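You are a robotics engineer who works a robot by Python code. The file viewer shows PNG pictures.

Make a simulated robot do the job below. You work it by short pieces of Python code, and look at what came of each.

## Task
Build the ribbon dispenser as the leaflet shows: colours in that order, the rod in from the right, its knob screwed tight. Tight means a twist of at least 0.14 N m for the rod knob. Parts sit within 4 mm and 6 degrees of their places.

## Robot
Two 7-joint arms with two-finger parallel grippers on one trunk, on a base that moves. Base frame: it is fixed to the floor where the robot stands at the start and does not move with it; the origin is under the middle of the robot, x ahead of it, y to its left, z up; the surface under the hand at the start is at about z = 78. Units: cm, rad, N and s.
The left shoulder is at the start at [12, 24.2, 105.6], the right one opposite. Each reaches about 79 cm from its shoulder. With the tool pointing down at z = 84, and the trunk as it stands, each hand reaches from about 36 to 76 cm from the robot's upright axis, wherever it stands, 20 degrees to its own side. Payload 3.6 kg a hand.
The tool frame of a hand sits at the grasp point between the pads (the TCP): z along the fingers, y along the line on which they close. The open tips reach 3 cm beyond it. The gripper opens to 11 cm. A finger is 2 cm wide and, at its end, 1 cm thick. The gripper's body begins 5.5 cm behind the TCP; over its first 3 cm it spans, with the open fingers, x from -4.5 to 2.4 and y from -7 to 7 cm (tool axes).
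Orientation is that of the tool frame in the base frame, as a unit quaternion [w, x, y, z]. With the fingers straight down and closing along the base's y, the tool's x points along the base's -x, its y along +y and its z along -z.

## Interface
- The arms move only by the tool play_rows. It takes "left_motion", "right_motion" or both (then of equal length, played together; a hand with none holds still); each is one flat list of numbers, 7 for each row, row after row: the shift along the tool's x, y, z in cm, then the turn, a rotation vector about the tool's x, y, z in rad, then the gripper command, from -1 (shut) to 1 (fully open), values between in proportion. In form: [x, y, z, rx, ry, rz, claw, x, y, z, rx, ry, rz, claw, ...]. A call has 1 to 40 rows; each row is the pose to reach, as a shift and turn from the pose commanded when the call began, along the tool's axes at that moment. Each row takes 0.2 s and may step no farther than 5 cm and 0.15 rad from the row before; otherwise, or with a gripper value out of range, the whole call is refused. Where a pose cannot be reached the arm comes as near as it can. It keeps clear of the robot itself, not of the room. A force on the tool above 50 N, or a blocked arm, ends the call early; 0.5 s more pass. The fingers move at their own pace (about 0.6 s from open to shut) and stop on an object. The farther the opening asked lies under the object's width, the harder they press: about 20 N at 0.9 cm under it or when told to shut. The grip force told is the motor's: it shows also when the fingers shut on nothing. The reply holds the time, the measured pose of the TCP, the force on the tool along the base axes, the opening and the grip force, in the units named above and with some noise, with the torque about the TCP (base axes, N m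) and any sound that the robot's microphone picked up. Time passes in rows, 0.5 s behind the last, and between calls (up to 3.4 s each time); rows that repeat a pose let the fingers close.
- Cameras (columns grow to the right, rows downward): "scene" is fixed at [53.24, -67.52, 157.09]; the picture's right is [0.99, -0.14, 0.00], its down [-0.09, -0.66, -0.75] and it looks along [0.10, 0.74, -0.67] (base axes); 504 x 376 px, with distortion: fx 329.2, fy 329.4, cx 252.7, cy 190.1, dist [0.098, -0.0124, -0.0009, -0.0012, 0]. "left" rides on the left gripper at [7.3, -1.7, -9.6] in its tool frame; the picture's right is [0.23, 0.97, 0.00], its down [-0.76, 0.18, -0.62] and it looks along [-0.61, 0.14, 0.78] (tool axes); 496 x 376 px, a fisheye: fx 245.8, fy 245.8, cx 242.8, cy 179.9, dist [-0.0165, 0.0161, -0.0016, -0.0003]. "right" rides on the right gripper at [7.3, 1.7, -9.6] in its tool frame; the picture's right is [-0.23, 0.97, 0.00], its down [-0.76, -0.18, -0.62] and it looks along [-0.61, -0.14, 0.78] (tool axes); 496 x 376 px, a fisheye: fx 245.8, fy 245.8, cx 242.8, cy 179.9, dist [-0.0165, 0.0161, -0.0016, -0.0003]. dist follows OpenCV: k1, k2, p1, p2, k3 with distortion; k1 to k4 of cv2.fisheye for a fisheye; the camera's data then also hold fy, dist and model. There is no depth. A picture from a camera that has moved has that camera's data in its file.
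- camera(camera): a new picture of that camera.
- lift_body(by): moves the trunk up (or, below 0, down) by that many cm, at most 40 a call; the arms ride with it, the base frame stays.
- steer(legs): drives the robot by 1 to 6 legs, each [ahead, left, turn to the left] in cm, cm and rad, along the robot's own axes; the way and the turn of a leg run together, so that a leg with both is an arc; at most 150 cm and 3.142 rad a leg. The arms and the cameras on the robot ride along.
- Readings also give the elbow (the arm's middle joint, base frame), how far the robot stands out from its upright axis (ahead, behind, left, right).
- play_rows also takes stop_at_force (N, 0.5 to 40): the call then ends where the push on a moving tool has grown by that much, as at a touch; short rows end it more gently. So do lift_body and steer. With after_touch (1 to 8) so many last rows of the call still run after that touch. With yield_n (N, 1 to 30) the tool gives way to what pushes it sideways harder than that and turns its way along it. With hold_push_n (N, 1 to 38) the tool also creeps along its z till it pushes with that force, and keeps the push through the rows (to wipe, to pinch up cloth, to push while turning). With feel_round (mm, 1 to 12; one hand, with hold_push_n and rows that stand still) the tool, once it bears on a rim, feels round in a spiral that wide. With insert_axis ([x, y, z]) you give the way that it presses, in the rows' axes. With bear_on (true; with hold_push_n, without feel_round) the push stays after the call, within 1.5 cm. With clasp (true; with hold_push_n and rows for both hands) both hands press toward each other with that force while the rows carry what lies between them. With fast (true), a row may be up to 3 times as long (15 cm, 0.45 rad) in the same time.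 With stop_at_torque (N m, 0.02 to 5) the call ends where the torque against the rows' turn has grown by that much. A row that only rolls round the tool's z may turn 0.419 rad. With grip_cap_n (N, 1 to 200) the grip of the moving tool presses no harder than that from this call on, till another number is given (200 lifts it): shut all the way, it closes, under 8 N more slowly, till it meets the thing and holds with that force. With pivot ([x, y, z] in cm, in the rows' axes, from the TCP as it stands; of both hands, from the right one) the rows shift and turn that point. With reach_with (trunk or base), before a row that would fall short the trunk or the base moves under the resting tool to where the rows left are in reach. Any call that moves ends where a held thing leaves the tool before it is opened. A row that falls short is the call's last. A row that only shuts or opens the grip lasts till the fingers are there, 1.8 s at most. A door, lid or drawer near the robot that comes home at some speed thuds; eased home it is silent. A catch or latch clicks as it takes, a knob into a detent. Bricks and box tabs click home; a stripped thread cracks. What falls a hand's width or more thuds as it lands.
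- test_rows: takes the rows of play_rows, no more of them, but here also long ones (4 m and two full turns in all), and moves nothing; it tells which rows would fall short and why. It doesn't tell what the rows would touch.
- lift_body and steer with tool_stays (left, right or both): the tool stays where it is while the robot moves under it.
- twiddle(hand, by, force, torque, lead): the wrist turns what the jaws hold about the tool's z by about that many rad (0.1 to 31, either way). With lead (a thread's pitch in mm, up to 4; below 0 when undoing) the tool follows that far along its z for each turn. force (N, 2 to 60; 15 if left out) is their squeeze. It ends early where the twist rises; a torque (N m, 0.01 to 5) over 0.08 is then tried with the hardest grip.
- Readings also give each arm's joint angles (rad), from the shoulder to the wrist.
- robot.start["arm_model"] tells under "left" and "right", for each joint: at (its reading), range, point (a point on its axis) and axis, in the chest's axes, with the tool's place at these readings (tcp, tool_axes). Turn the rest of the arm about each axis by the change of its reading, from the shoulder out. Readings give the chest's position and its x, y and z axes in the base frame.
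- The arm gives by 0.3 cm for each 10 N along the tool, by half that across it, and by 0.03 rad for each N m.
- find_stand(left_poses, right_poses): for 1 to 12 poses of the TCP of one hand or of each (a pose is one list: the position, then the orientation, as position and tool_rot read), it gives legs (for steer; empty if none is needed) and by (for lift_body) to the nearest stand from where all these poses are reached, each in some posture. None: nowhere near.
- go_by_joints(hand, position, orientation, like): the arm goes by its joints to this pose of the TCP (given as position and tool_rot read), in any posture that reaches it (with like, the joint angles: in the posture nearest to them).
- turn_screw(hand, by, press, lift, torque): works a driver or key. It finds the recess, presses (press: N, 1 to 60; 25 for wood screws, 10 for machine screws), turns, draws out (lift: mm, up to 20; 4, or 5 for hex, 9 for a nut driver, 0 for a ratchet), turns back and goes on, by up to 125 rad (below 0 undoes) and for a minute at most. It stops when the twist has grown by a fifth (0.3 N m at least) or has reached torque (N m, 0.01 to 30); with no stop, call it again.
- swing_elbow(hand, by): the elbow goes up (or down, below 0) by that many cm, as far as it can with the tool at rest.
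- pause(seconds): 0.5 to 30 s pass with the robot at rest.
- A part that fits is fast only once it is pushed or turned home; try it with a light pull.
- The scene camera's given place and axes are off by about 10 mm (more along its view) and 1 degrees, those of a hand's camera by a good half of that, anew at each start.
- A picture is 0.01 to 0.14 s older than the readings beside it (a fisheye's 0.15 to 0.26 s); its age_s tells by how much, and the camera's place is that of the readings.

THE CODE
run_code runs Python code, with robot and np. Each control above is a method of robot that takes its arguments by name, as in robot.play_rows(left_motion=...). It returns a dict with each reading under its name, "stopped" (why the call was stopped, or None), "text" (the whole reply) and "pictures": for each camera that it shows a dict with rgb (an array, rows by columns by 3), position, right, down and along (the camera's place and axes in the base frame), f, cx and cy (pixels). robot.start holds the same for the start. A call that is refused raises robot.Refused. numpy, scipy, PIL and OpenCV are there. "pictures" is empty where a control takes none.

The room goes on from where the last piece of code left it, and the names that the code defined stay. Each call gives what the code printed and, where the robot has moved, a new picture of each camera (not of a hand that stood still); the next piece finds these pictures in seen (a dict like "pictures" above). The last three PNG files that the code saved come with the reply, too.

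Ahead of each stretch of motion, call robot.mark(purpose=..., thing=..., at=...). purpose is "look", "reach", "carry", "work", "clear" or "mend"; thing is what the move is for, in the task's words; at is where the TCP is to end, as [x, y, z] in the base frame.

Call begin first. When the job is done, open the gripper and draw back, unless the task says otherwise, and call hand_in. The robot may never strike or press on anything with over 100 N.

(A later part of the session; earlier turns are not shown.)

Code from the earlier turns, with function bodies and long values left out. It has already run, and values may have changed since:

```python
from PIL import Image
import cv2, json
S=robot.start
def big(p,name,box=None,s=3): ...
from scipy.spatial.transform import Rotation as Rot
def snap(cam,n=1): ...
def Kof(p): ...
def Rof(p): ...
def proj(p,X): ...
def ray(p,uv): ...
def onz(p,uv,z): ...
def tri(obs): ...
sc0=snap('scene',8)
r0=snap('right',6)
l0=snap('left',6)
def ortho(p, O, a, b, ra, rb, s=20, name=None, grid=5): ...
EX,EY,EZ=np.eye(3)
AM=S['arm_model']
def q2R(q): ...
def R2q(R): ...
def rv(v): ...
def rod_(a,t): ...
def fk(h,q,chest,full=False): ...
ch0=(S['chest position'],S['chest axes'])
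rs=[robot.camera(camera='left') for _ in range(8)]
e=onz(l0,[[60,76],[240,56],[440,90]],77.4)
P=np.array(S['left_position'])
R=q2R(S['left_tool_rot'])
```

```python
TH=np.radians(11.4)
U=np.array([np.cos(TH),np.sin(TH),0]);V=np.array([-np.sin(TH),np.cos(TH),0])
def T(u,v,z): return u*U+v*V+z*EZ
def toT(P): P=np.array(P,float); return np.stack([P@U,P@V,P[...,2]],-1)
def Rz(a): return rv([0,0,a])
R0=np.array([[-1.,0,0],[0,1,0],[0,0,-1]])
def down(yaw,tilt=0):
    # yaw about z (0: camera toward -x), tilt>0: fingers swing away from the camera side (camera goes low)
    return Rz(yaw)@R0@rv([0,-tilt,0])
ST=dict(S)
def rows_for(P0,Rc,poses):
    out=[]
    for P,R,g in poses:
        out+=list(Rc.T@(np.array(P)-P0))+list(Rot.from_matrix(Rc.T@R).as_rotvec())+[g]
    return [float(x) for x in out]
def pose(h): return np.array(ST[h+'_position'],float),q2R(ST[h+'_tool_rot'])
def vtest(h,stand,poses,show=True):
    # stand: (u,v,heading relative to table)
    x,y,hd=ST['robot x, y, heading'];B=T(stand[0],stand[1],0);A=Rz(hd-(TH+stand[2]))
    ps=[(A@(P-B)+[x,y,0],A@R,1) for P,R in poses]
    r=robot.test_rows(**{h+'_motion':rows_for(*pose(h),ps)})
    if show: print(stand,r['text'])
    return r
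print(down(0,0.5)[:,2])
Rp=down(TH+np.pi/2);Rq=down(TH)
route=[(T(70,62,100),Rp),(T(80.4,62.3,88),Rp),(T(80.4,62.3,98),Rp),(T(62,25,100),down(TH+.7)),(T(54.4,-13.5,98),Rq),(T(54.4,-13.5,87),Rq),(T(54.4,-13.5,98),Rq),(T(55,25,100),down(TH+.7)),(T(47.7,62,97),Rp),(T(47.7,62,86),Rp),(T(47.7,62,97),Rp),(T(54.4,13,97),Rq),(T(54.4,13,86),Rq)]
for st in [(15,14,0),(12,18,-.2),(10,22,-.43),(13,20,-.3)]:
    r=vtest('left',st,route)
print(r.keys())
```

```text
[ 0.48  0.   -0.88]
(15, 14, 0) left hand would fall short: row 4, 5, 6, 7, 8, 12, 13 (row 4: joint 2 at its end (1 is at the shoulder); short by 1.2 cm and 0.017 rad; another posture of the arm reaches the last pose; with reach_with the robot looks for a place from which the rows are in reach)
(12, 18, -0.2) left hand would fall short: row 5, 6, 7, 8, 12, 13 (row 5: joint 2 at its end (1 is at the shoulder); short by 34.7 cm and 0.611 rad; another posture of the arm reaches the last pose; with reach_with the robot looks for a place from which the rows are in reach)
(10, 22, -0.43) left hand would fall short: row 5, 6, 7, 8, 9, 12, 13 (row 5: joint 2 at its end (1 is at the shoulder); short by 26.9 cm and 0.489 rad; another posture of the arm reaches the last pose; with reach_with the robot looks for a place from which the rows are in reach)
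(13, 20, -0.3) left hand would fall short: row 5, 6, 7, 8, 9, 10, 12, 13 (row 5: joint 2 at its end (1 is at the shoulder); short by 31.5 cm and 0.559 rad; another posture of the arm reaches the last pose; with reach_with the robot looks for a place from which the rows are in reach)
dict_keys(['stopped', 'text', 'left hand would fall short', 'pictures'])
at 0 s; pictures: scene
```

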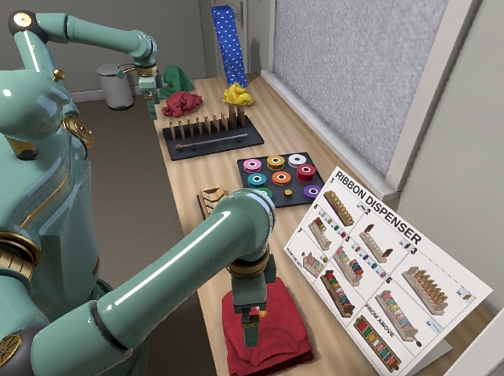

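```python
def ik(h,P,R,q0,chest,w=0.0,qref=None,it=60):
    lo,hi=np.array(AM[h]['range']).T;q=np.array(q0,float)
    for k in range(it):
        p,Tm,pts,ax=fk(h,q,chest,True)
        e=np.r_[(P-p)/30,Rot.from_matrix(R@Tm.T).as_rotvec()]
        J=np.r_[np.cross(ax,p-pts).T/30,ax.T]
        Jp=J.T@np.linalg.inv(J@J.T+1e-3*np.eye(6))
        dq=Jp@e
        if w and k<it-8:
            g=np.exp(-(q-lo)/.25)-np.exp(-(hi-q)/.25)
            dq+=(np.eye(7)-np.linalg.pinv(J)@J)@g*w
        n=np.abs(dq).max()
        if n>.3: dq*=.3/n
        q=np.clip(q+dq,lo,hi)
        if not w and np.abs(e).max()<1e-4: break
    p,Tm,pts,ax=fk(h,q,chest,True)
    return q,np.linalg.norm(P-p)+30*Rot.from_matrix(R@Tm.T).magnitude(),np.minimum(q-lo,hi-q).min(),pts[3]
def torob(stand,P,R):
    A=Rz(-(TH+stand[2]));return A@(P-T(stand[0],stand[1],0)),A@R
rng=np.random.default_rng(0)
def sols(h,P,R,chest,n=30):
    lo,hi=np.array(AM[h]['range']).T;out=[]
    for _ in range(n):
        q,e,m,el=ik(h,P,R,rng.uniform(lo,hi),chest,w=.3,it=50)
        if e<.3 and not any(np.abs(q-o[0]).max()<.5 for o in out): out.append((q,m,el))
    return sorted(out,key=lambda o:-o[1])
keys={'far':(T(80.4,62.3,88),Rp),'d7':(T(72,62,86),Rp),'d1':(T(47.7,62,86),Rp),'sL':(T(54.4,13,86),Rq),'sR':(T(54.4,-13.5,87),Rq)}
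for st in [(10,22,-.43),(7,26,-.62)]:
    print(st)
    for k,(P,R) in keys.items():
        Pr,Rr=torob(st,P,R);print(' ',k,Pr)
        for q,m,el in sols('left',Pr,Rr,ch0,24)[:5]: print('     ',q,round(m,2),el)
```

```text
(10, 22, -0.43)
  far [47.19 65.98 88.  ]
      [ 1.71  0.38  1.33  1.07 -0.53 -2.2   1.37] 0.66 [ 39.84  38.38 102.23]
      [ 1.96  1.38 -1.66  1.07  2.21 -1.95  2.32] 0.65 [ 20.66  54.39 106.24]
      [ 2.17  0.4   1.93  1.07 -1.62 -1.56  1.1 ] 0.63 [ 38.65  39.01 113.16]
      [-0.54  1.85  0.56  1.07 -1.78  1.7  -2.  ] 0.61 [ 21.15  53.83 110.6 ]
      [ 1.84  1.38 -1.5   1.07 -2.25  1.98 -2.1 ] 0.61 [ 20.69  54.39 105.67]
  d7 [39.68 62.2  86.  ]
      [ 1.7   1.68 -1.46  1.55 -2.14  1.86 -1.86] 0.72 [ 11.51  55.59 105.99]
      [ 1.73  0.21  1.48  1.55 -0.74 -2.08  0.96] 0.61 [ 41.81  33.48 102.05]
      [ 0.56  1.83 -0.58  1.55  2.28 -1.53  2.28] 0.58 [ 12.67  54.84 112.39]
      [ 1.88  1.68 -1.61  1.55  2.17 -1.89  2.48] 0.53 [ 11.49  55.59 105.43]
      [-0.48  1.42  0.88  1.55 -2.38  2.06 -1.97] 0.49 [ 11.64  55.44 102.41]
  d1 [17.59 52.07 86.  ]
      [1.73 0.27 1.57 2.36 0.93 2.07 1.81] 0.15 [ 41.12  35.47 102.02]
      [-0.97  0.65  1.48  2.36  2.3  -2.29  2.7 ] 0.15 [-9.78 45.49 98.2 ]
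      [ 2.26  0.3   1.68  2.36 -1.31 -1.35 -0.23] 0.15 [ 38.86  36.21 116.58]
      [ 1.66  0.27  1.55  2.36 -0.71 -2.19  0.15] 0.15 [40.76 35.49 99.85]
      [-0.97  0.65  1.48  2.36 -2.51  2.29 -2.11] 0.15 [-9.78 45.49 98.21]
  sL [44.11 10.33 86.  ]
      [ 1.85  0.58 -1.58  2.1  -2.19  1.9  -1.8 ] 0.41 [ 39.74  38.95 105.31]
  sR [ 55.16 -13.76  87.  ]
      [ 1.83 -0.34 -1.51  0.81  2.15 -1.96  2.22] 0.07 [ 40.57  11.24 105.12]
      [ 1.91 -0.34 -1.67  0.81 -2.04  1.85 -2.16] 0.06 [ 40.52  11.21 106.96]
(7, 26, -0.62)
  far [38.65 72.19 88.  ]
      [ 0.19  1.71 -0.12  1.05 -1.89  1.76 -2.03] 0.85 [ 15.33  55.19 109.43]
      [ 1.82  0.56  1.48  1.05 -0.81 -2.03  1.26] 0.84 [ 36.9   43.36 104.94]
      [ 1.39  1.57 -1.05  1.05  2.19 -1.98  2.33] 0.67 [ 15.05  55.45 105.69]
      [ 2.03  1.57 -1.69  1.05  2.19 -1.98  2.32] 0.67 [ 15.05  55.45 105.74]
      [-0.36  1.57  0.7   1.05  2.2  -1.97  2.32] 0.67 [ 15.05  55.45 105.79]
  d7 [31.98 67.07 86.  ]
      [ 1.68  0.41  1.48  1.54 -0.67 -2.14  1.  ] 0.73 [ 39.19  39.3  101.1 ]
      [ 1.88  1.87 -1.6   1.54 -2.18  1.9  -1.89] 0.68 [  5.69  54.94 105.34]
      [ 1.36  1.89 -1.28  1.54 -1.92  1.67 -1.8 ] 0.68 [  6.19  54.77 109.67]
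      [ 1.44  1.88 -1.33  1.54  2.22 -1.7   2.37] 0.63 [  6.05  54.82 109.01]
      [ 0.58  2.05 -0.93  1.54 -1.36  1.24 -1.77] 0.52 [ 10.15  53.03 117.84]
  d1 [12.21 52.95 86.  ]
      [1.71 0.47 1.59 2.35 0.92 2.09 1.81] 0.17 [ 38.31  40.91 101.59]
      [ 1.83  0.47  1.59  2.35 -0.93 -1.92 -0.01] 0.17 [ 38.57  40.97 104.96]
  sL [46.13 16.96 86.  ]
      [ 1.99  0.77 -1.75  2.11  2.15 -1.75  2.48] 0.41 [ 36.26  43.98 108.32]
      [ 1.64  0.77 -1.34  2.11 -2.4   2.13 -1.94] 0.41 [ 36.11  43.83 101.01]
      [-0.83  2.46  1.01  2.11  2.15 -1.4   2.31] 0.1 [ 35.95  41.97 115.46]
      [-0.82  2.47  1.    2.11 -1.77  1.38 -1.63] 0.1 [ 35.93  41.86 115.71]
  sR [61.53 -4.61 87.  ]
      [ 1.83 -0.13 -1.49  0.83 -2.29  1.97 -2.21] 0.27 [ 42.61  17.3  104.98]
      [ 1.73 -0.15 -1.28  0.83  2.   -2.12  2.29] 0.25 [ 42.39  16.87 102.71]
at 0 s; pictures: none, as the robot has not moved
```

```python
LOG=[]   # (tag, cam, picture, tool pose)
def upd(r,show=True):
    for k,v in r.items():
        if k not in('pictures',): ST[k]=v
    if show:
        print('t',r.get('time_s'),'stopped:',r['stopped'])
        for h in ['left','right']:
            if h+'_position' in r: print(' ',h,'T',toT(r[h+'_position']),'F',r[h+'_ft_force'],'M',r[h+'_torque'],'open',r[h+'_opening'],r[h+'_gripper_force'],'q',np.array(r[h+'_joint angles']))
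        extra=[k for k in r if k not in S]
        for k in extra: print('  ',k,':',r[k])
    return r
def drive(stand,**kw):
    x,y,hd=ST['robot x, y, heading'];B=T(stand[0],stand[1],0);d=B-[x,y,0];t=TH+stand[2]-hd
    l=Rz(-hd-t/2)@d/np.sinc(t/2/np.pi)
    return upd(robot.steer(legs=[[float(l[0]),float(l[1]),float(t)]],**kw))
VW={'l0':(l0,pose('left')),'r0':(r0,pose('right'))}
def look(cam,tag,n=4):
    p=snap(cam,n); VW[tag]=(p,pose(cam) if cam!='scene' else None); return p
robot.mark(purpose='reach',thing='end plate in the rack',at=[float(x) for x in T(57,51,104)])
r=drive((9,23,-.5)); print(r['text'])
l1=look('left','l1');r1=look('right','r1');sc1=look('scene','sc1')
big(l1,'a.png',None,3);big(r1,'b.png',None,3)
```

```text
t 2.2 stopped: None
  left T [ 61.31  49.39 103.67] F [-0.6, 0.6, -1.3] M [-0.04, -0.01, -0.03] open 10.98 0.0 q [ 0.7   2.46 -0.47  2.06  2.8  -1.57  0.45]
  right T [ 41.83 -34.64 106.81] F [-0.2, -1.0, 0.1] M [-0.02, -0.02, 0.02] open 11.0 0.0 q [ 2.38  0.88 -1.73  1.37 -2.2   2.4   2.74]
time_s: 2.2
left_position: [50.34, 60.53, 103.67]
left_tool_rot: [-0.001, 0.15, 0.989, 0.0]
left_ft_force: [-0.6, 0.6, -1.3]
left_torque: [-0.04, -0.01, -0.03]
left_opening: 10.98
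left_gripper_force: 0.0
left_joint angles: [0.702, 2.457, -0.475, 2.065, 2.798, -1.569, 0.45]
left_elbow: [22.58, 66.49, 127.88]
right_position: [47.85, -25.69, 106.81]
right_tool_rot: [-0.001, 0.151, 0.989, 0.0]
right_ft_force: [-0.2, -1.0, 0.1]
right_torque: [-0.02, -0.02, 0.02]
right_opening: 11.0
right_gripper_force: 0.0
right_joint angles: [2.384, 0.878, -1.731, 1.372, -2.197, 2.402, 2.74]
right_elbow: [20.68, -28.78, 116.28]
trunk travel left (down, up): [-17.5, 58.8]
robot x, y, heading: [4.42, 25.26, -0.301]
stands out: [61.9, 28.2, 54.5, 53.0]
chest position: [14.17, 22.1, 106.07]
chest axes: [[0.916, -0.2853, -0.2819], [0.2972, 0.9548, -0.0006], [0.2693, -0.0833, 0.9595]]
at 2 s; pictures: scene, right, left, a.png, b.png
```

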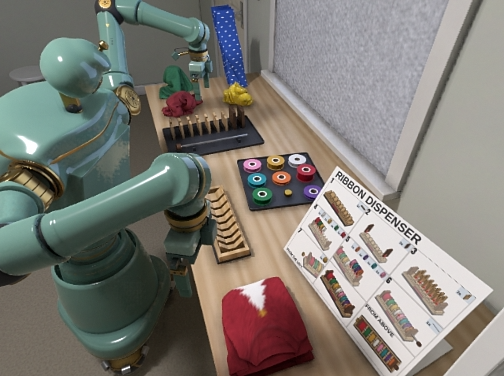

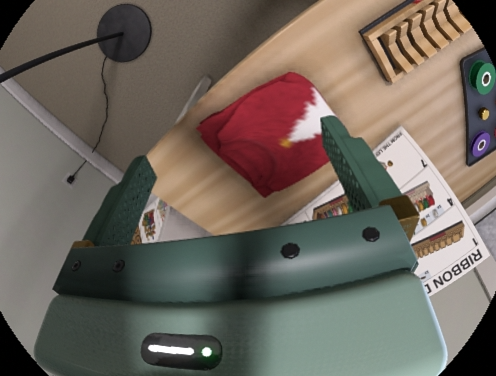

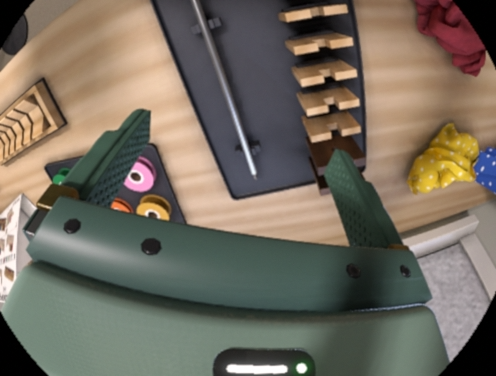

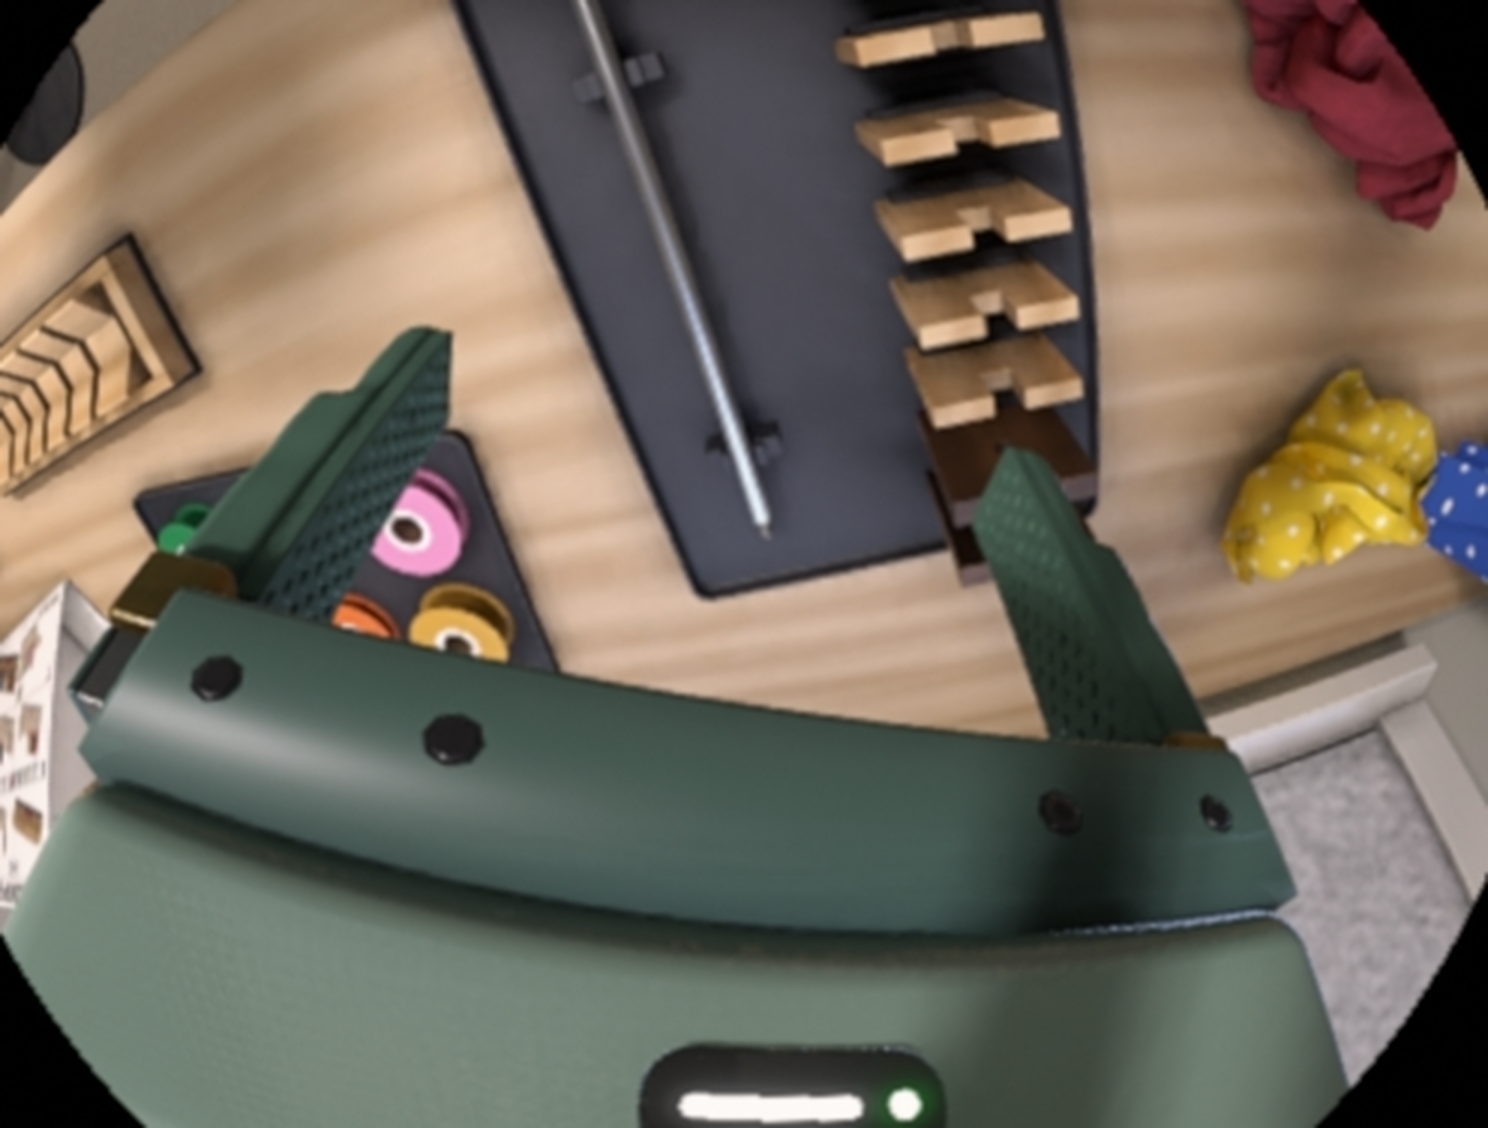

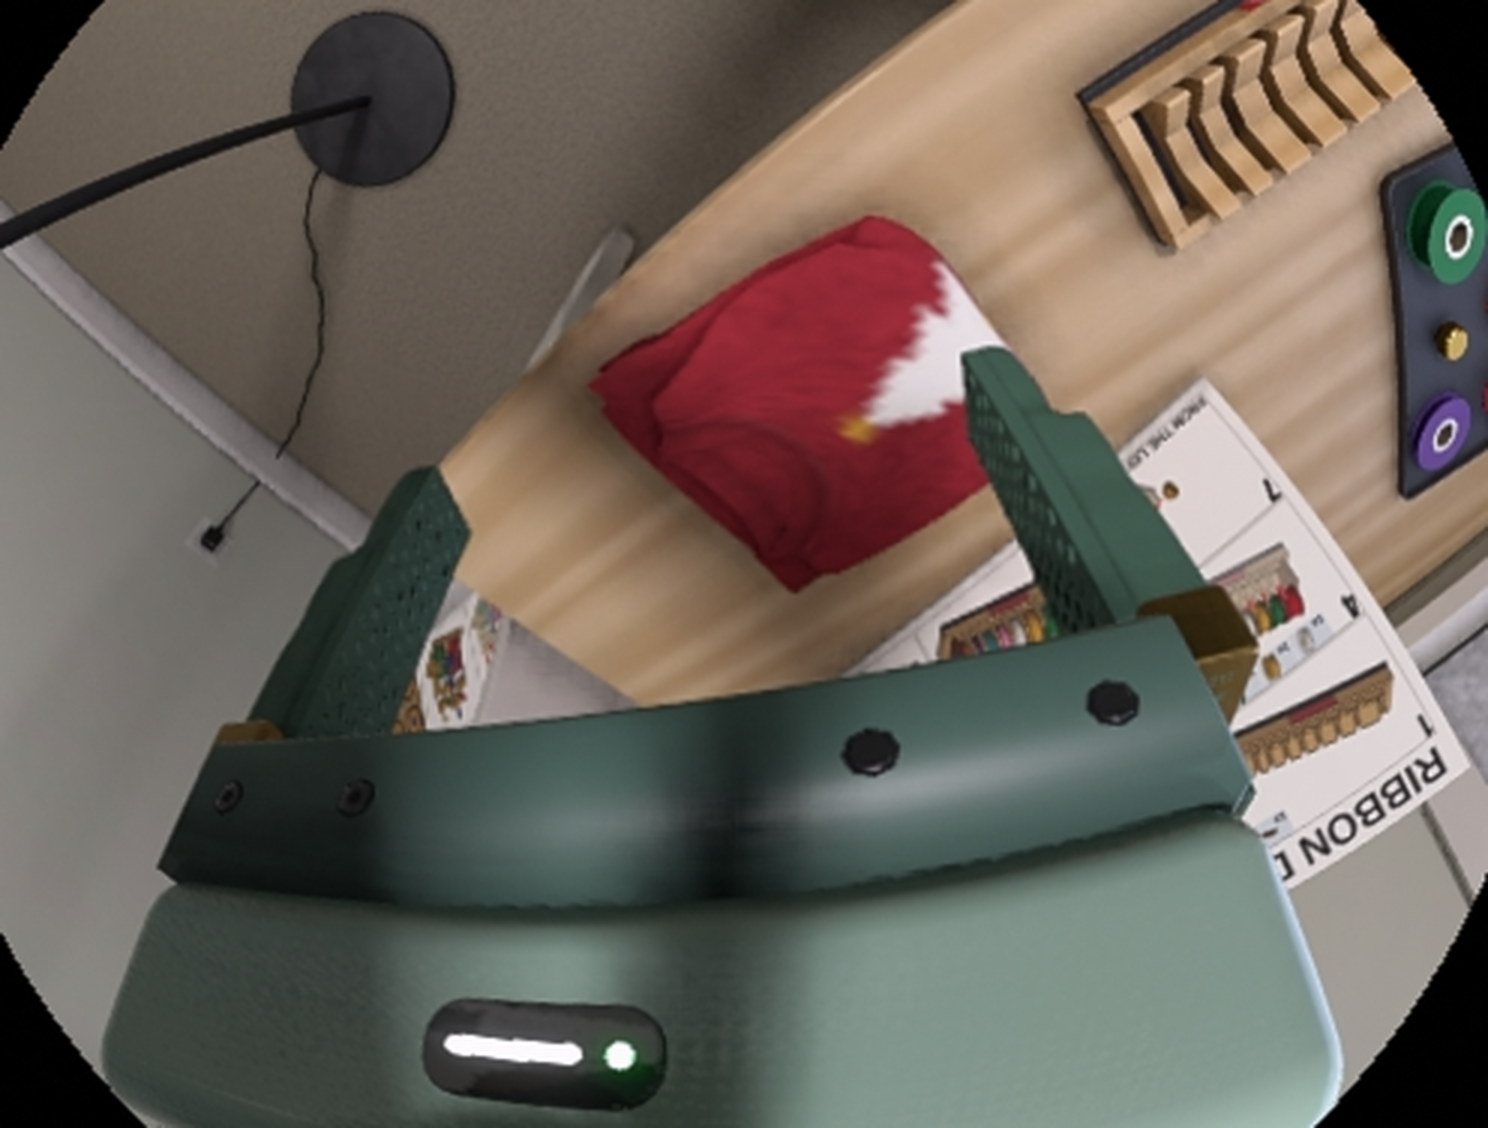

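```python
def zoom(p,box,s,name,gam=1.0,pts=None,lines=None,step=10):
    x0,y0,x1,y1=box;W=int((x1-x0)*s);H=int((y1-y0)*s)
    M=np.array([[1/s,0,x0],[0,1/s,y0]],float)
    im=cv2.warpAffine(p['rgb'],M,(W,H),flags=cv2.INTER_CUBIC|cv2.WARP_INVERSE_MAP)
    if gam!=1: im=(255*(im/255.)**gam).astype(np.uint8)
    im=np.ascontiguousarray(im)
    f=lambda uv:(int(round((uv[0]-x0)*s*16)),int(round((uv[1]-y0)*s*16)))
    if pts is not None:
        for uv in np.atleast_2d(pts): cv2.circle(im,f(uv),3*16,(0,255,0),1,cv2.LINE_AA,4)
    if lines is not None:
        for L in lines:
            L=np.array(L,float)
            for a,b in zip(L[:-1],L[1:]):
                uv=proj(p,np.linspace(a,b,8))
                for c,d in zip(uv[:-1],uv[1:]):
                    if np.abs([c,d]).max()<3000: cv2.line(im,f(c),f(d),(0,255,0),1,cv2.LINE_AA,4)
    for x in range(int(np.ceil(x0/step)*step),int(x1),step):
        c=int((x-x0)*s);cv2.line(im,(c,0),(c,8),(0,255,255),1);cv2.putText(im,str(x),(c-12,22),0,.4,(0,255,255),1)
    for y in range(int(np.ceil(y0/step)*step),int(y1),step):
        c=int((y-y0)*s);cv2.line(im,(0,c),(8,c),(0,255,255),1);cv2.putText(im,str(y),(10,c+4),0,.4,(0,255,255),1)
    if name: Image.fromarray(im).save(name)
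    return im
zoom(l1,(220,0,380,210),6,'a.png',.7);zoom(l0,(230,70,410,250),6,'b.png',.7);zoom(sc1,(155,95,275,165),10,'c.png',.7);
```

```text
at 2 s; pictures: a.png, b.png, c.png
```

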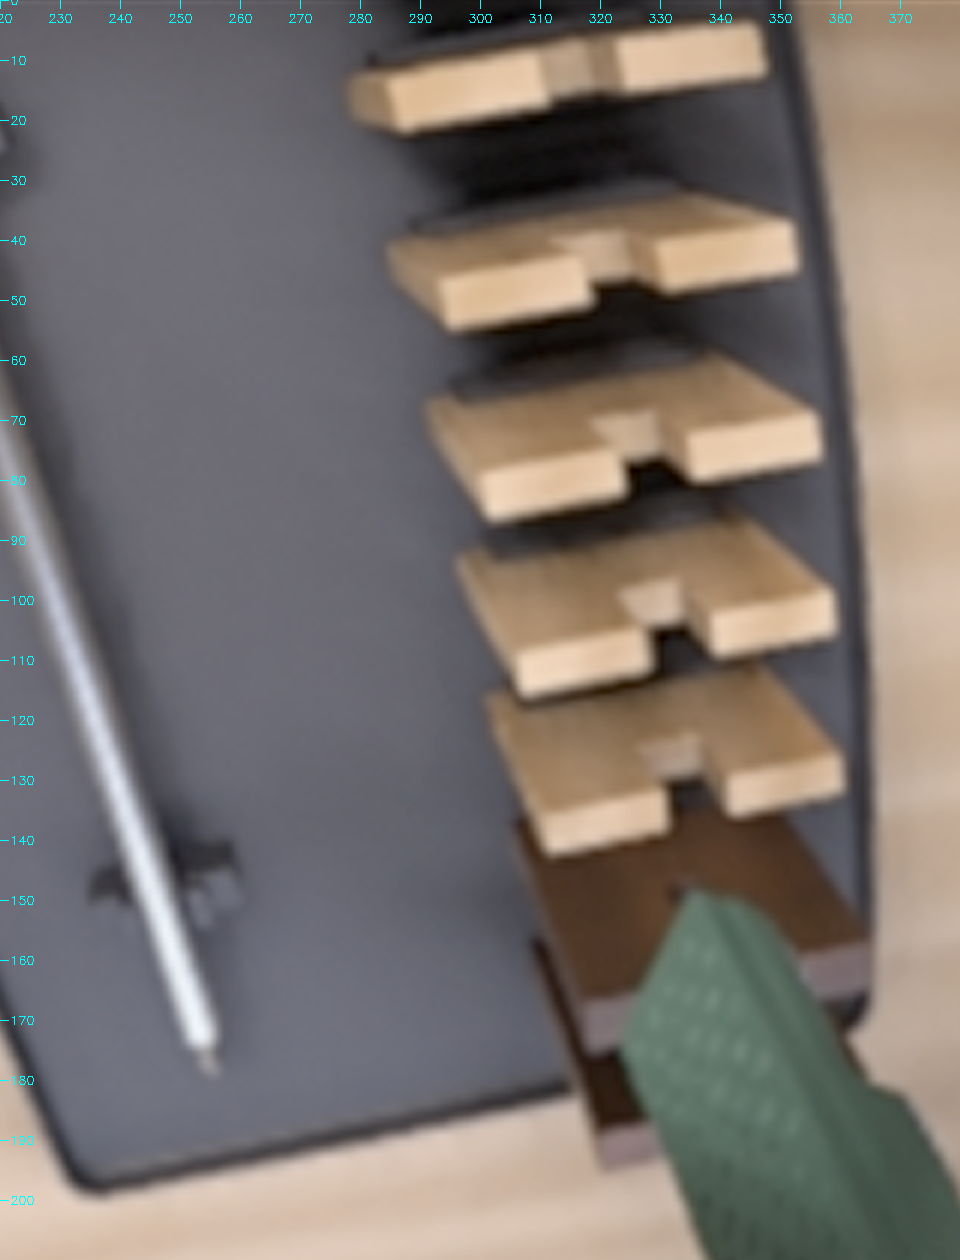

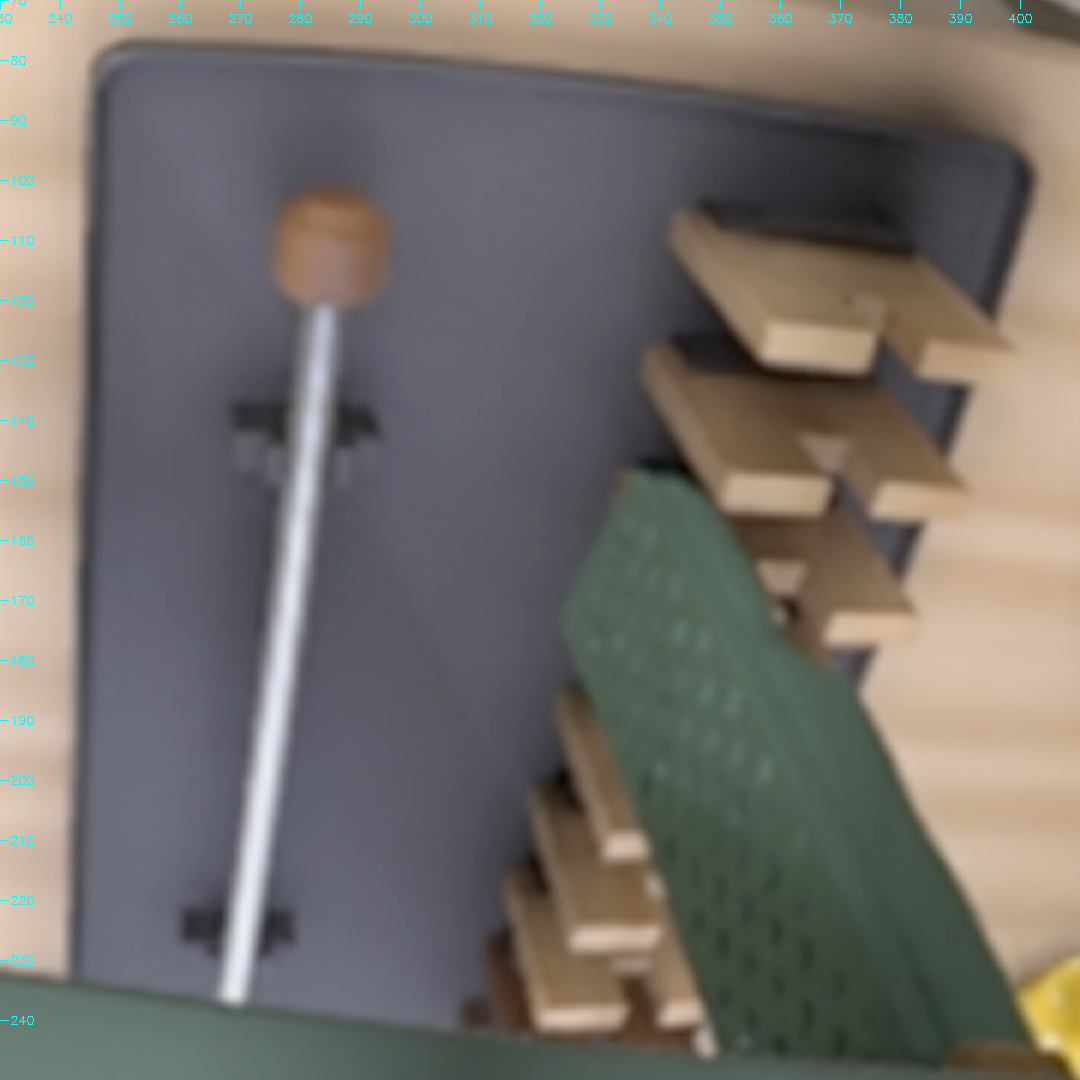

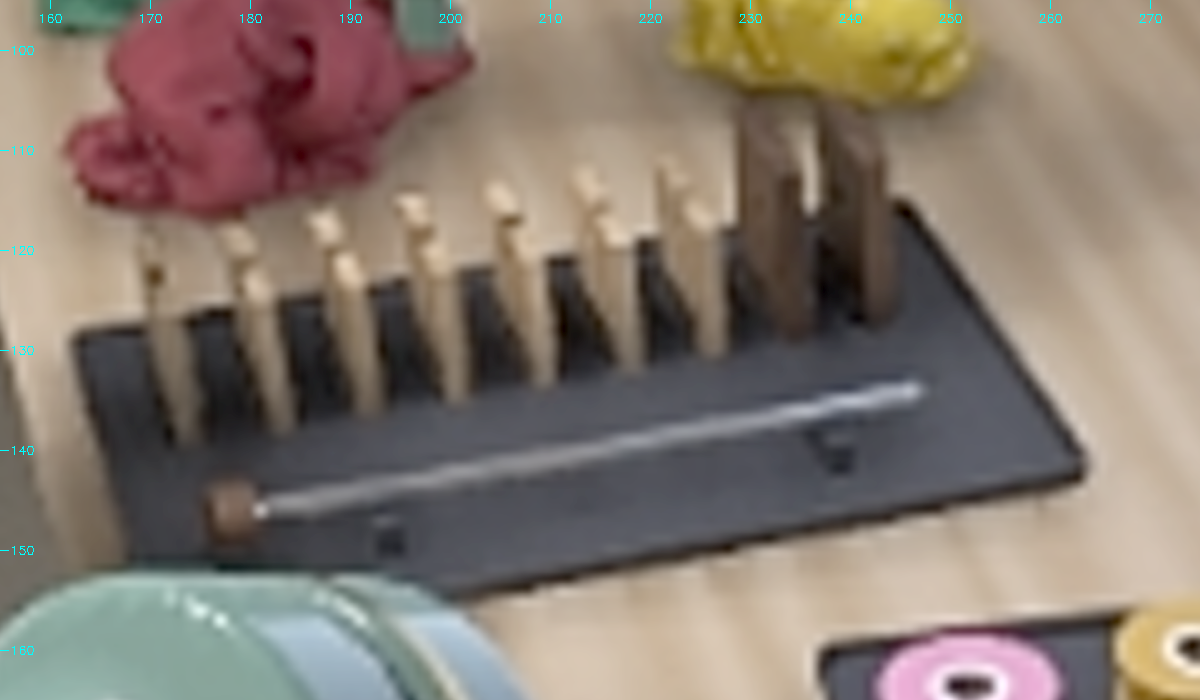

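```python
for nm,a,b in [('d7 r',(320,238.5),(309.8,136.5)),('d6 r',(325.3,224.7),(306,109)),('d5 r',(331,208.7),(300,79)),('d3 l',(382.5,172),(346,3.5)),('d3 notch',(369,172.3),(322.5,6)),('d7 bot',(314,215),(301,116)),('d6 bot',(318,201.5),(296,93)),('d5 bot',(323,186),(290.5,66.5)),('holder',(270,225),(246,146))]:
    X,e=tri([(l0,a),(l1,b)]);print(nm,toT(X),e)
print(toT(onz(l1,[(309.8,136.5),(311.5,143),(359.5,124.5),(330.5,131),(340,129.5)],84.5)))
for z in [86,87,88]: print(z,toT(onz(l1,[(317,168),(318,176),(363.5,156),(319.5,189),(321,195)],z)))
print(toT(onz(l1,[(305.5,137),(308.5,157),(301,116)],78)))
```

```text
d7 r [70.85 55.75 85.41] [array([ 0., -0.]), array([-0. ,  0.1])]
d6 r [66.95 55.81 85.26] [array([ 0.2, -0.1]), array([-0.2,  0.3])]
d5 r [62.99 55.78 85.11] [array([ 0.1, -0.1]), array([-0.1,  0.1])]
d3 l [54.84 62.94 85.09] [array([ 0.1, -0. ]), array([-0.1,  0.1])]
d3 notch [54.81 60.04 85.41] [array([-0.2,  0. ]), array([ 0.3, -0.1])]
d7 bot [70.69 55.82 79.24] [array([ 0.3, -0.2]), array([-0.3,  0.3])]
d6 bot [66.85 55.73 79.22] [array([ 0.2, -0.1]), array([-0.2,  0.2])]
d5 bot [62.7  55.71 79.38] [array([ 0.2, -0.1]), array([-0.2,  0.2])]
holder [73.24 46.57 79.86] [array([-0.3,  0.3]), array([ 0.4, -0.4])]
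[[71.39 55.91 84.5 ]
 [72.46 56.02 84.5 ]
 [71.1  63.29 84.5 ]
 [71.21 58.91 84.5 ]
 [71.27 60.3  84.5 ]]
86 [[75.77 56.11 86.  ]
 [77.25 56.13 86.  ]
 [75.46 63.28 86.  ]
 [79.83 56.17 86.  ]
 [81.15 56.33 86.  ]]
87 [[74.97 55.93 87.  ]
 [76.4  55.95 87.  ]
 [74.68 62.84 87.  ]
 [78.89 55.99 87.  ]
 [80.15 56.15 87.  ]]
88 [[74.18 55.75 88.  ]
 [75.55 55.78 88.  ]
 [73.89 62.4  88.  ]
 [77.94 55.81 88.  ]
 [79.16 55.96 88.  ]]
[[75.2  56.21 78.  ]
 [79.31 56.22 78.  ]
 [71.24 56.05 78.  ]]
at 2 s; pictures: none, as the robot has not moved
```

```python
def test(h,poses):
    ps=[(p[0],p[1],1) for p in poses]
    r=robot.test_rows(**{h+'_motion':rows_for(*pose(h),ps)});print(r['text']);return r
def chest(): return (ST['chest position'],ST['chest axes'])
route=[(T(79.2,59.3,95),Rp),(T(79.2,59.3,87.5),Rp),(T(79.2,59.3,95),Rp),(T(54.4,13,95),Rq),(T(54.4,13,87.5),Rq),(T(54.4,13,95),Rq),(T(75.2,59.3,95),Rp),(T(75.2,59.3,87.5),Rp),(T(75.2,59.3,95),Rp),(T(54.4,13,96),Rq),(T(54.4,-13.5,96),Rq),(T(54.4,-13.5,87.5),Rq),(T(54.4,-13.5,96),Rq)]
test('left',route)
q=np.array([1.8,1.5,-1.5,1.1,2.2,-1.95,2.3])
for P,R in route+[(T(54.4,13,96),Rq),(T(60,40,96),down(TH+1)),(T(47.7,59.3,93),Rp),(T(47.7,59.3,85),Rp)]:
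    q,e,m,el=ik('left',P,R,q,chest(),w=.1);print(toT(P),q,round(e,2),round(m,2),toT(el))
```

```text
left hand would fall short: row 11, 12, 13 (row 11: joint 2 at its end (1 is at the shoulder); short by 24.7 cm and 0.0 rad; another posture of the arm reaches the last pose; with reach_with the robot looks for a place from which the rows are in reach)
[79.2 59.3 95. ] [ 2.01  1.47 -1.45  1.22  2.34 -2.32  2.67] 0.0 0.33 [ 51.45  63.3  106.77]
[79.2 59.3 87.5] [ 1.8   1.51 -1.47  1.27  2.2  -1.96  2.48] 0.0 0.53 [ 50.64  63.98 105.51]
[79.2 59.3 95. ] [ 2.    1.47 -1.44  1.22  2.34 -2.32  2.67] 0.0 0.33 [ 51.45  63.3  106.74]
[54.4 13.  95. ] [ 2.17  0.63 -1.64  2.07  2.45 -1.89  2.53] 0.0 0.41 [ 61.68  41.03 113.7 ]
[54.4 13.  87.5] [ 2.04  0.63 -1.74  2.11  2.2  -1.73  2.49] 0.0 0.41 [ 62.48  40.59 109.95]
[54.4 13.  95. ] [ 2.25  0.63 -1.74  2.07  2.45 -1.79  2.46] 0.0 0.41 [ 61.11  41.13 115.55]
[75.2 59.3 95. ] [ 2.17  1.6  -1.6   1.45  2.4  -2.36  2.79] 0.0 0.21 [ 48.12  65.73 106.02]
[75.2 59.3 87.5] [ 1.92  1.64 -1.6   1.49  2.21 -1.96  2.56] 0.0 0.44 [ 47.13  66.33 105.48]
[75.2 59.3 95. ] [ 1.87  1.6  -1.31  1.45  2.4  -2.34  2.78] 0.0 0.23 [ 48.05  65.77 106.29]
[54.4 13.  96. ] [ 2.18  0.63 -1.62  2.06  2.49 -1.92  2.54] 0.0 0.37 [ 61.6   41.03 113.99]
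[ 54.4 -13.5  96. ] [ 2.01 -0.31 -1.46  0.72  2.36 -2.14  2.28] 0.0 0.09 [ 50.62  14.84 110.38]
[ 54.4 -13.5  87.5] [ 1.84 -0.27 -1.5   0.81  2.16 -1.98  2.23] 0.0 0.13 [ 51.8   15.32 105.31]
[ 54.4 -13.5  96. ] [ 2.   -0.31 -1.43  0.72  2.34 -2.16  2.29] 0.0 0.09 [ 50.63  14.79 110.12]
[54.4 13.  96. ] [ 2.22  0.63 -1.66  2.06  2.49 -1.88  2.51] 0.0 0.38 [ 61.36  41.11 114.79]
[60. 40. 96.] [ 2.21  1.57 -1.56  2.29  2.69 -2.34  3.  ] 3.59 0.0 [ 48.76  65.31 106.51]
[47.7 59.3 93. ] [ 1.68  2.55 -1.27  2.42  2.45 -1.94  2.6 ] 0.0 0.02 [ 20.09  67.91 110.63]
[47.7 59.3 85. ] [ 1.61  2.52 -1.59  2.45  2.04 -1.57  2.46] 0.0 0.04 [ 21.08  68.19 111.15]
at 2 s; pictures: scene
```

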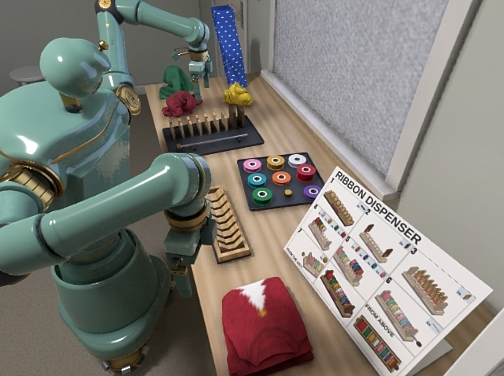

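```python
Rp=down(TH-np.pi/2);Rq=down(TH+np.pi)
Pt=T(79.2,59.3,97.5)
q,e,m,el=ik('left',Pt,Rp,[1.9,1.4,-1.4,1.2,2.3,-2.3,-.5],chest(),w=.05);print(q,e,m,toT(el))
L=lambda a:[float(x) for x in a]
robot.mark(purpose='reach',thing='end plate',at=L(T(79.2,59.3,87.5)))
r=upd(robot.go_by_joints(hand='left',position=L(Pt),orientation=R2q(Rp),like=L(q)))
l2=look('left','l2');big(l2,'a.png',None,3)
route=[(T(79.2,59.3,87.5),Rp),(T(79.2,59.3,95),Rp),(T(54.4,13,95),Rq),(T(54.4,13,87.5),Rq),(T(54.4,13,95),Rq),(T(75.2,59.3,95),Rp),(T(75.2,59.3,87.5),Rp),(T(75.2,59.3,95),Rp),(T(54.4,13,96),Rq),(T(54.4,-13.5,96),Rq),(T(54.4,-13.5,87.5),Rq),(T(54.4,-13.5,96),Rq)]
test('left',route);
```

```text
[ 2.04  1.44 -1.39  1.19  2.41 -2.46 -0.38] 6.16846091202095e-14 0.40240770382281754 [ 52.    62.8  107.24]
t 5.5 stopped: None
  left T [79.16 59.4  97.61] F [0.0, -0.3, -0.7] M [-0.01, 0.02, -0.05] open 10.98 0.2 q [ 1.83  1.43 -1.15  1.18  2.41 -2.51 -0.36]
  right T [ 41.84 -34.58 106.84] F [-0.2, 0.5, -0.1] M [0.03, 0.01, 0.02] open 11.0 0.1 q [ 2.38  0.88 -1.73  1.37 -2.2   2.4   2.75]
every row is in reach
at 6 s; pictures: scene, left, a.png
```

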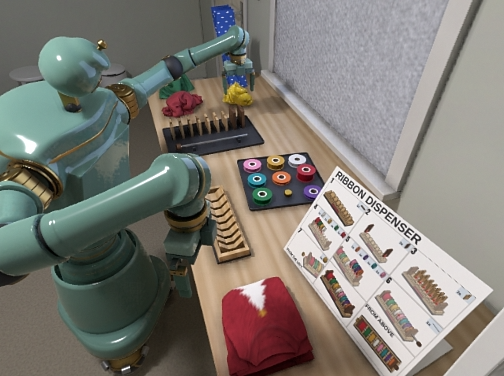

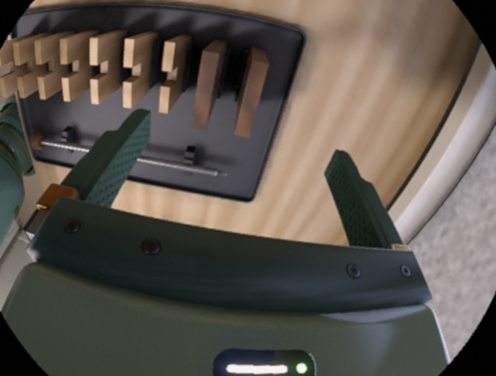

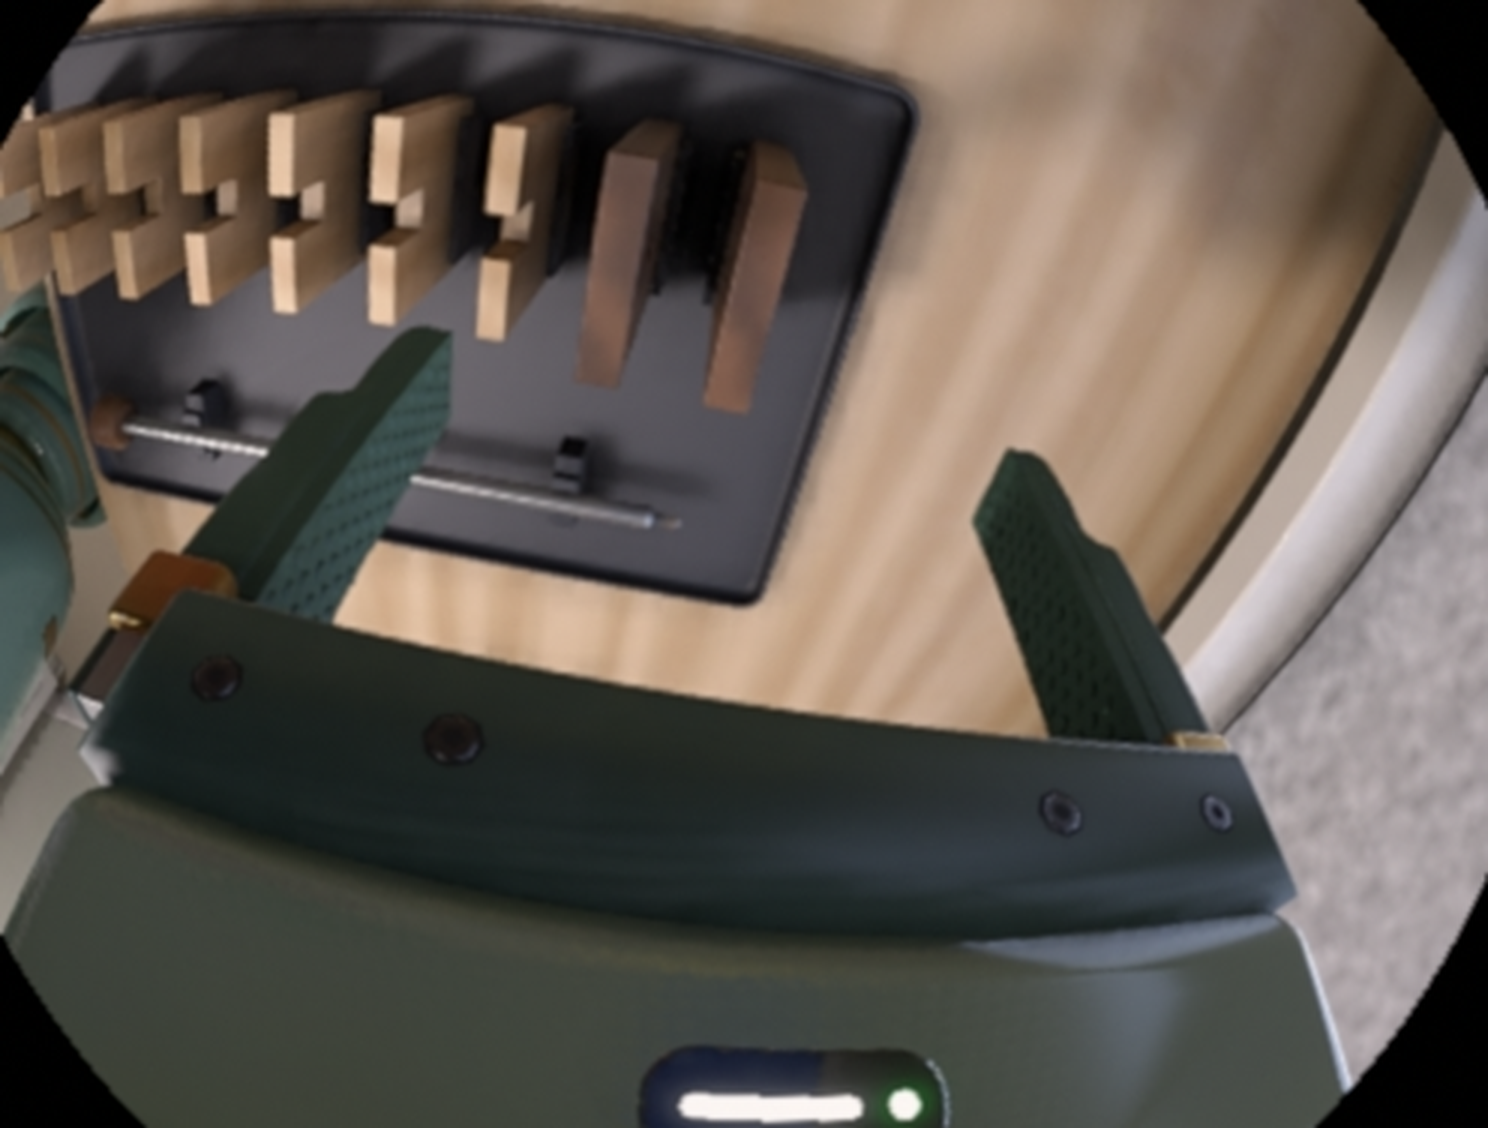

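```python
for k,(p,ps) in VW.items():
    if ps is None: continue
    P,R=ps;print(k,np.round(R.T@(p['position']-P),3).tolist(),np.round(Rof(p)@R,4).tolist())
zoom(l2,(0,20,150,120),9,'a.png',.8);zoom(l2,(130,25,290,150),8,'b.png',.6);
a=zoom(l2,(115,95,175,165),10,None,.6,step=5);b=zoom(l2,(310,135,370,205),10,None,.6,step=5);Image.fromarray(np.hstack([a,b])).save('c.png')
```

```text
l0 [7.177, -1.681, -9.677] [[0.225, 0.9743, -0.0021], [-0.762, 0.1746, -0.6237], [-0.6073, 0.142, 0.7817]]
r0 [7.09, 1.809, -9.496] [[-0.2278, 0.9737, 0.0018], [-0.7611, -0.1769, -0.6241], [-0.6074, -0.1436, 0.7814]]
l1 [7.187, -1.736, -9.505] [[0.2257, 0.9742, 0.0001], [-0.7612, 0.1763, -0.6241], [-0.6079, 0.1409, 0.7814]]
r1 [7.168, 1.817, -9.636] [[-0.2291, 0.9734, -0.0008], [-0.7614, -0.1796, -0.623], [-0.6066, -0.1421, 0.7822]]
l2 [7.363, -1.544, -9.494] [[0.2262, 0.9741, 0.0008], [-0.7621, 0.1775, -0.6226], [-0.6067, 0.1403, 0.7825]]
at 6 s; pictures: a.png, b.png, c.png
```

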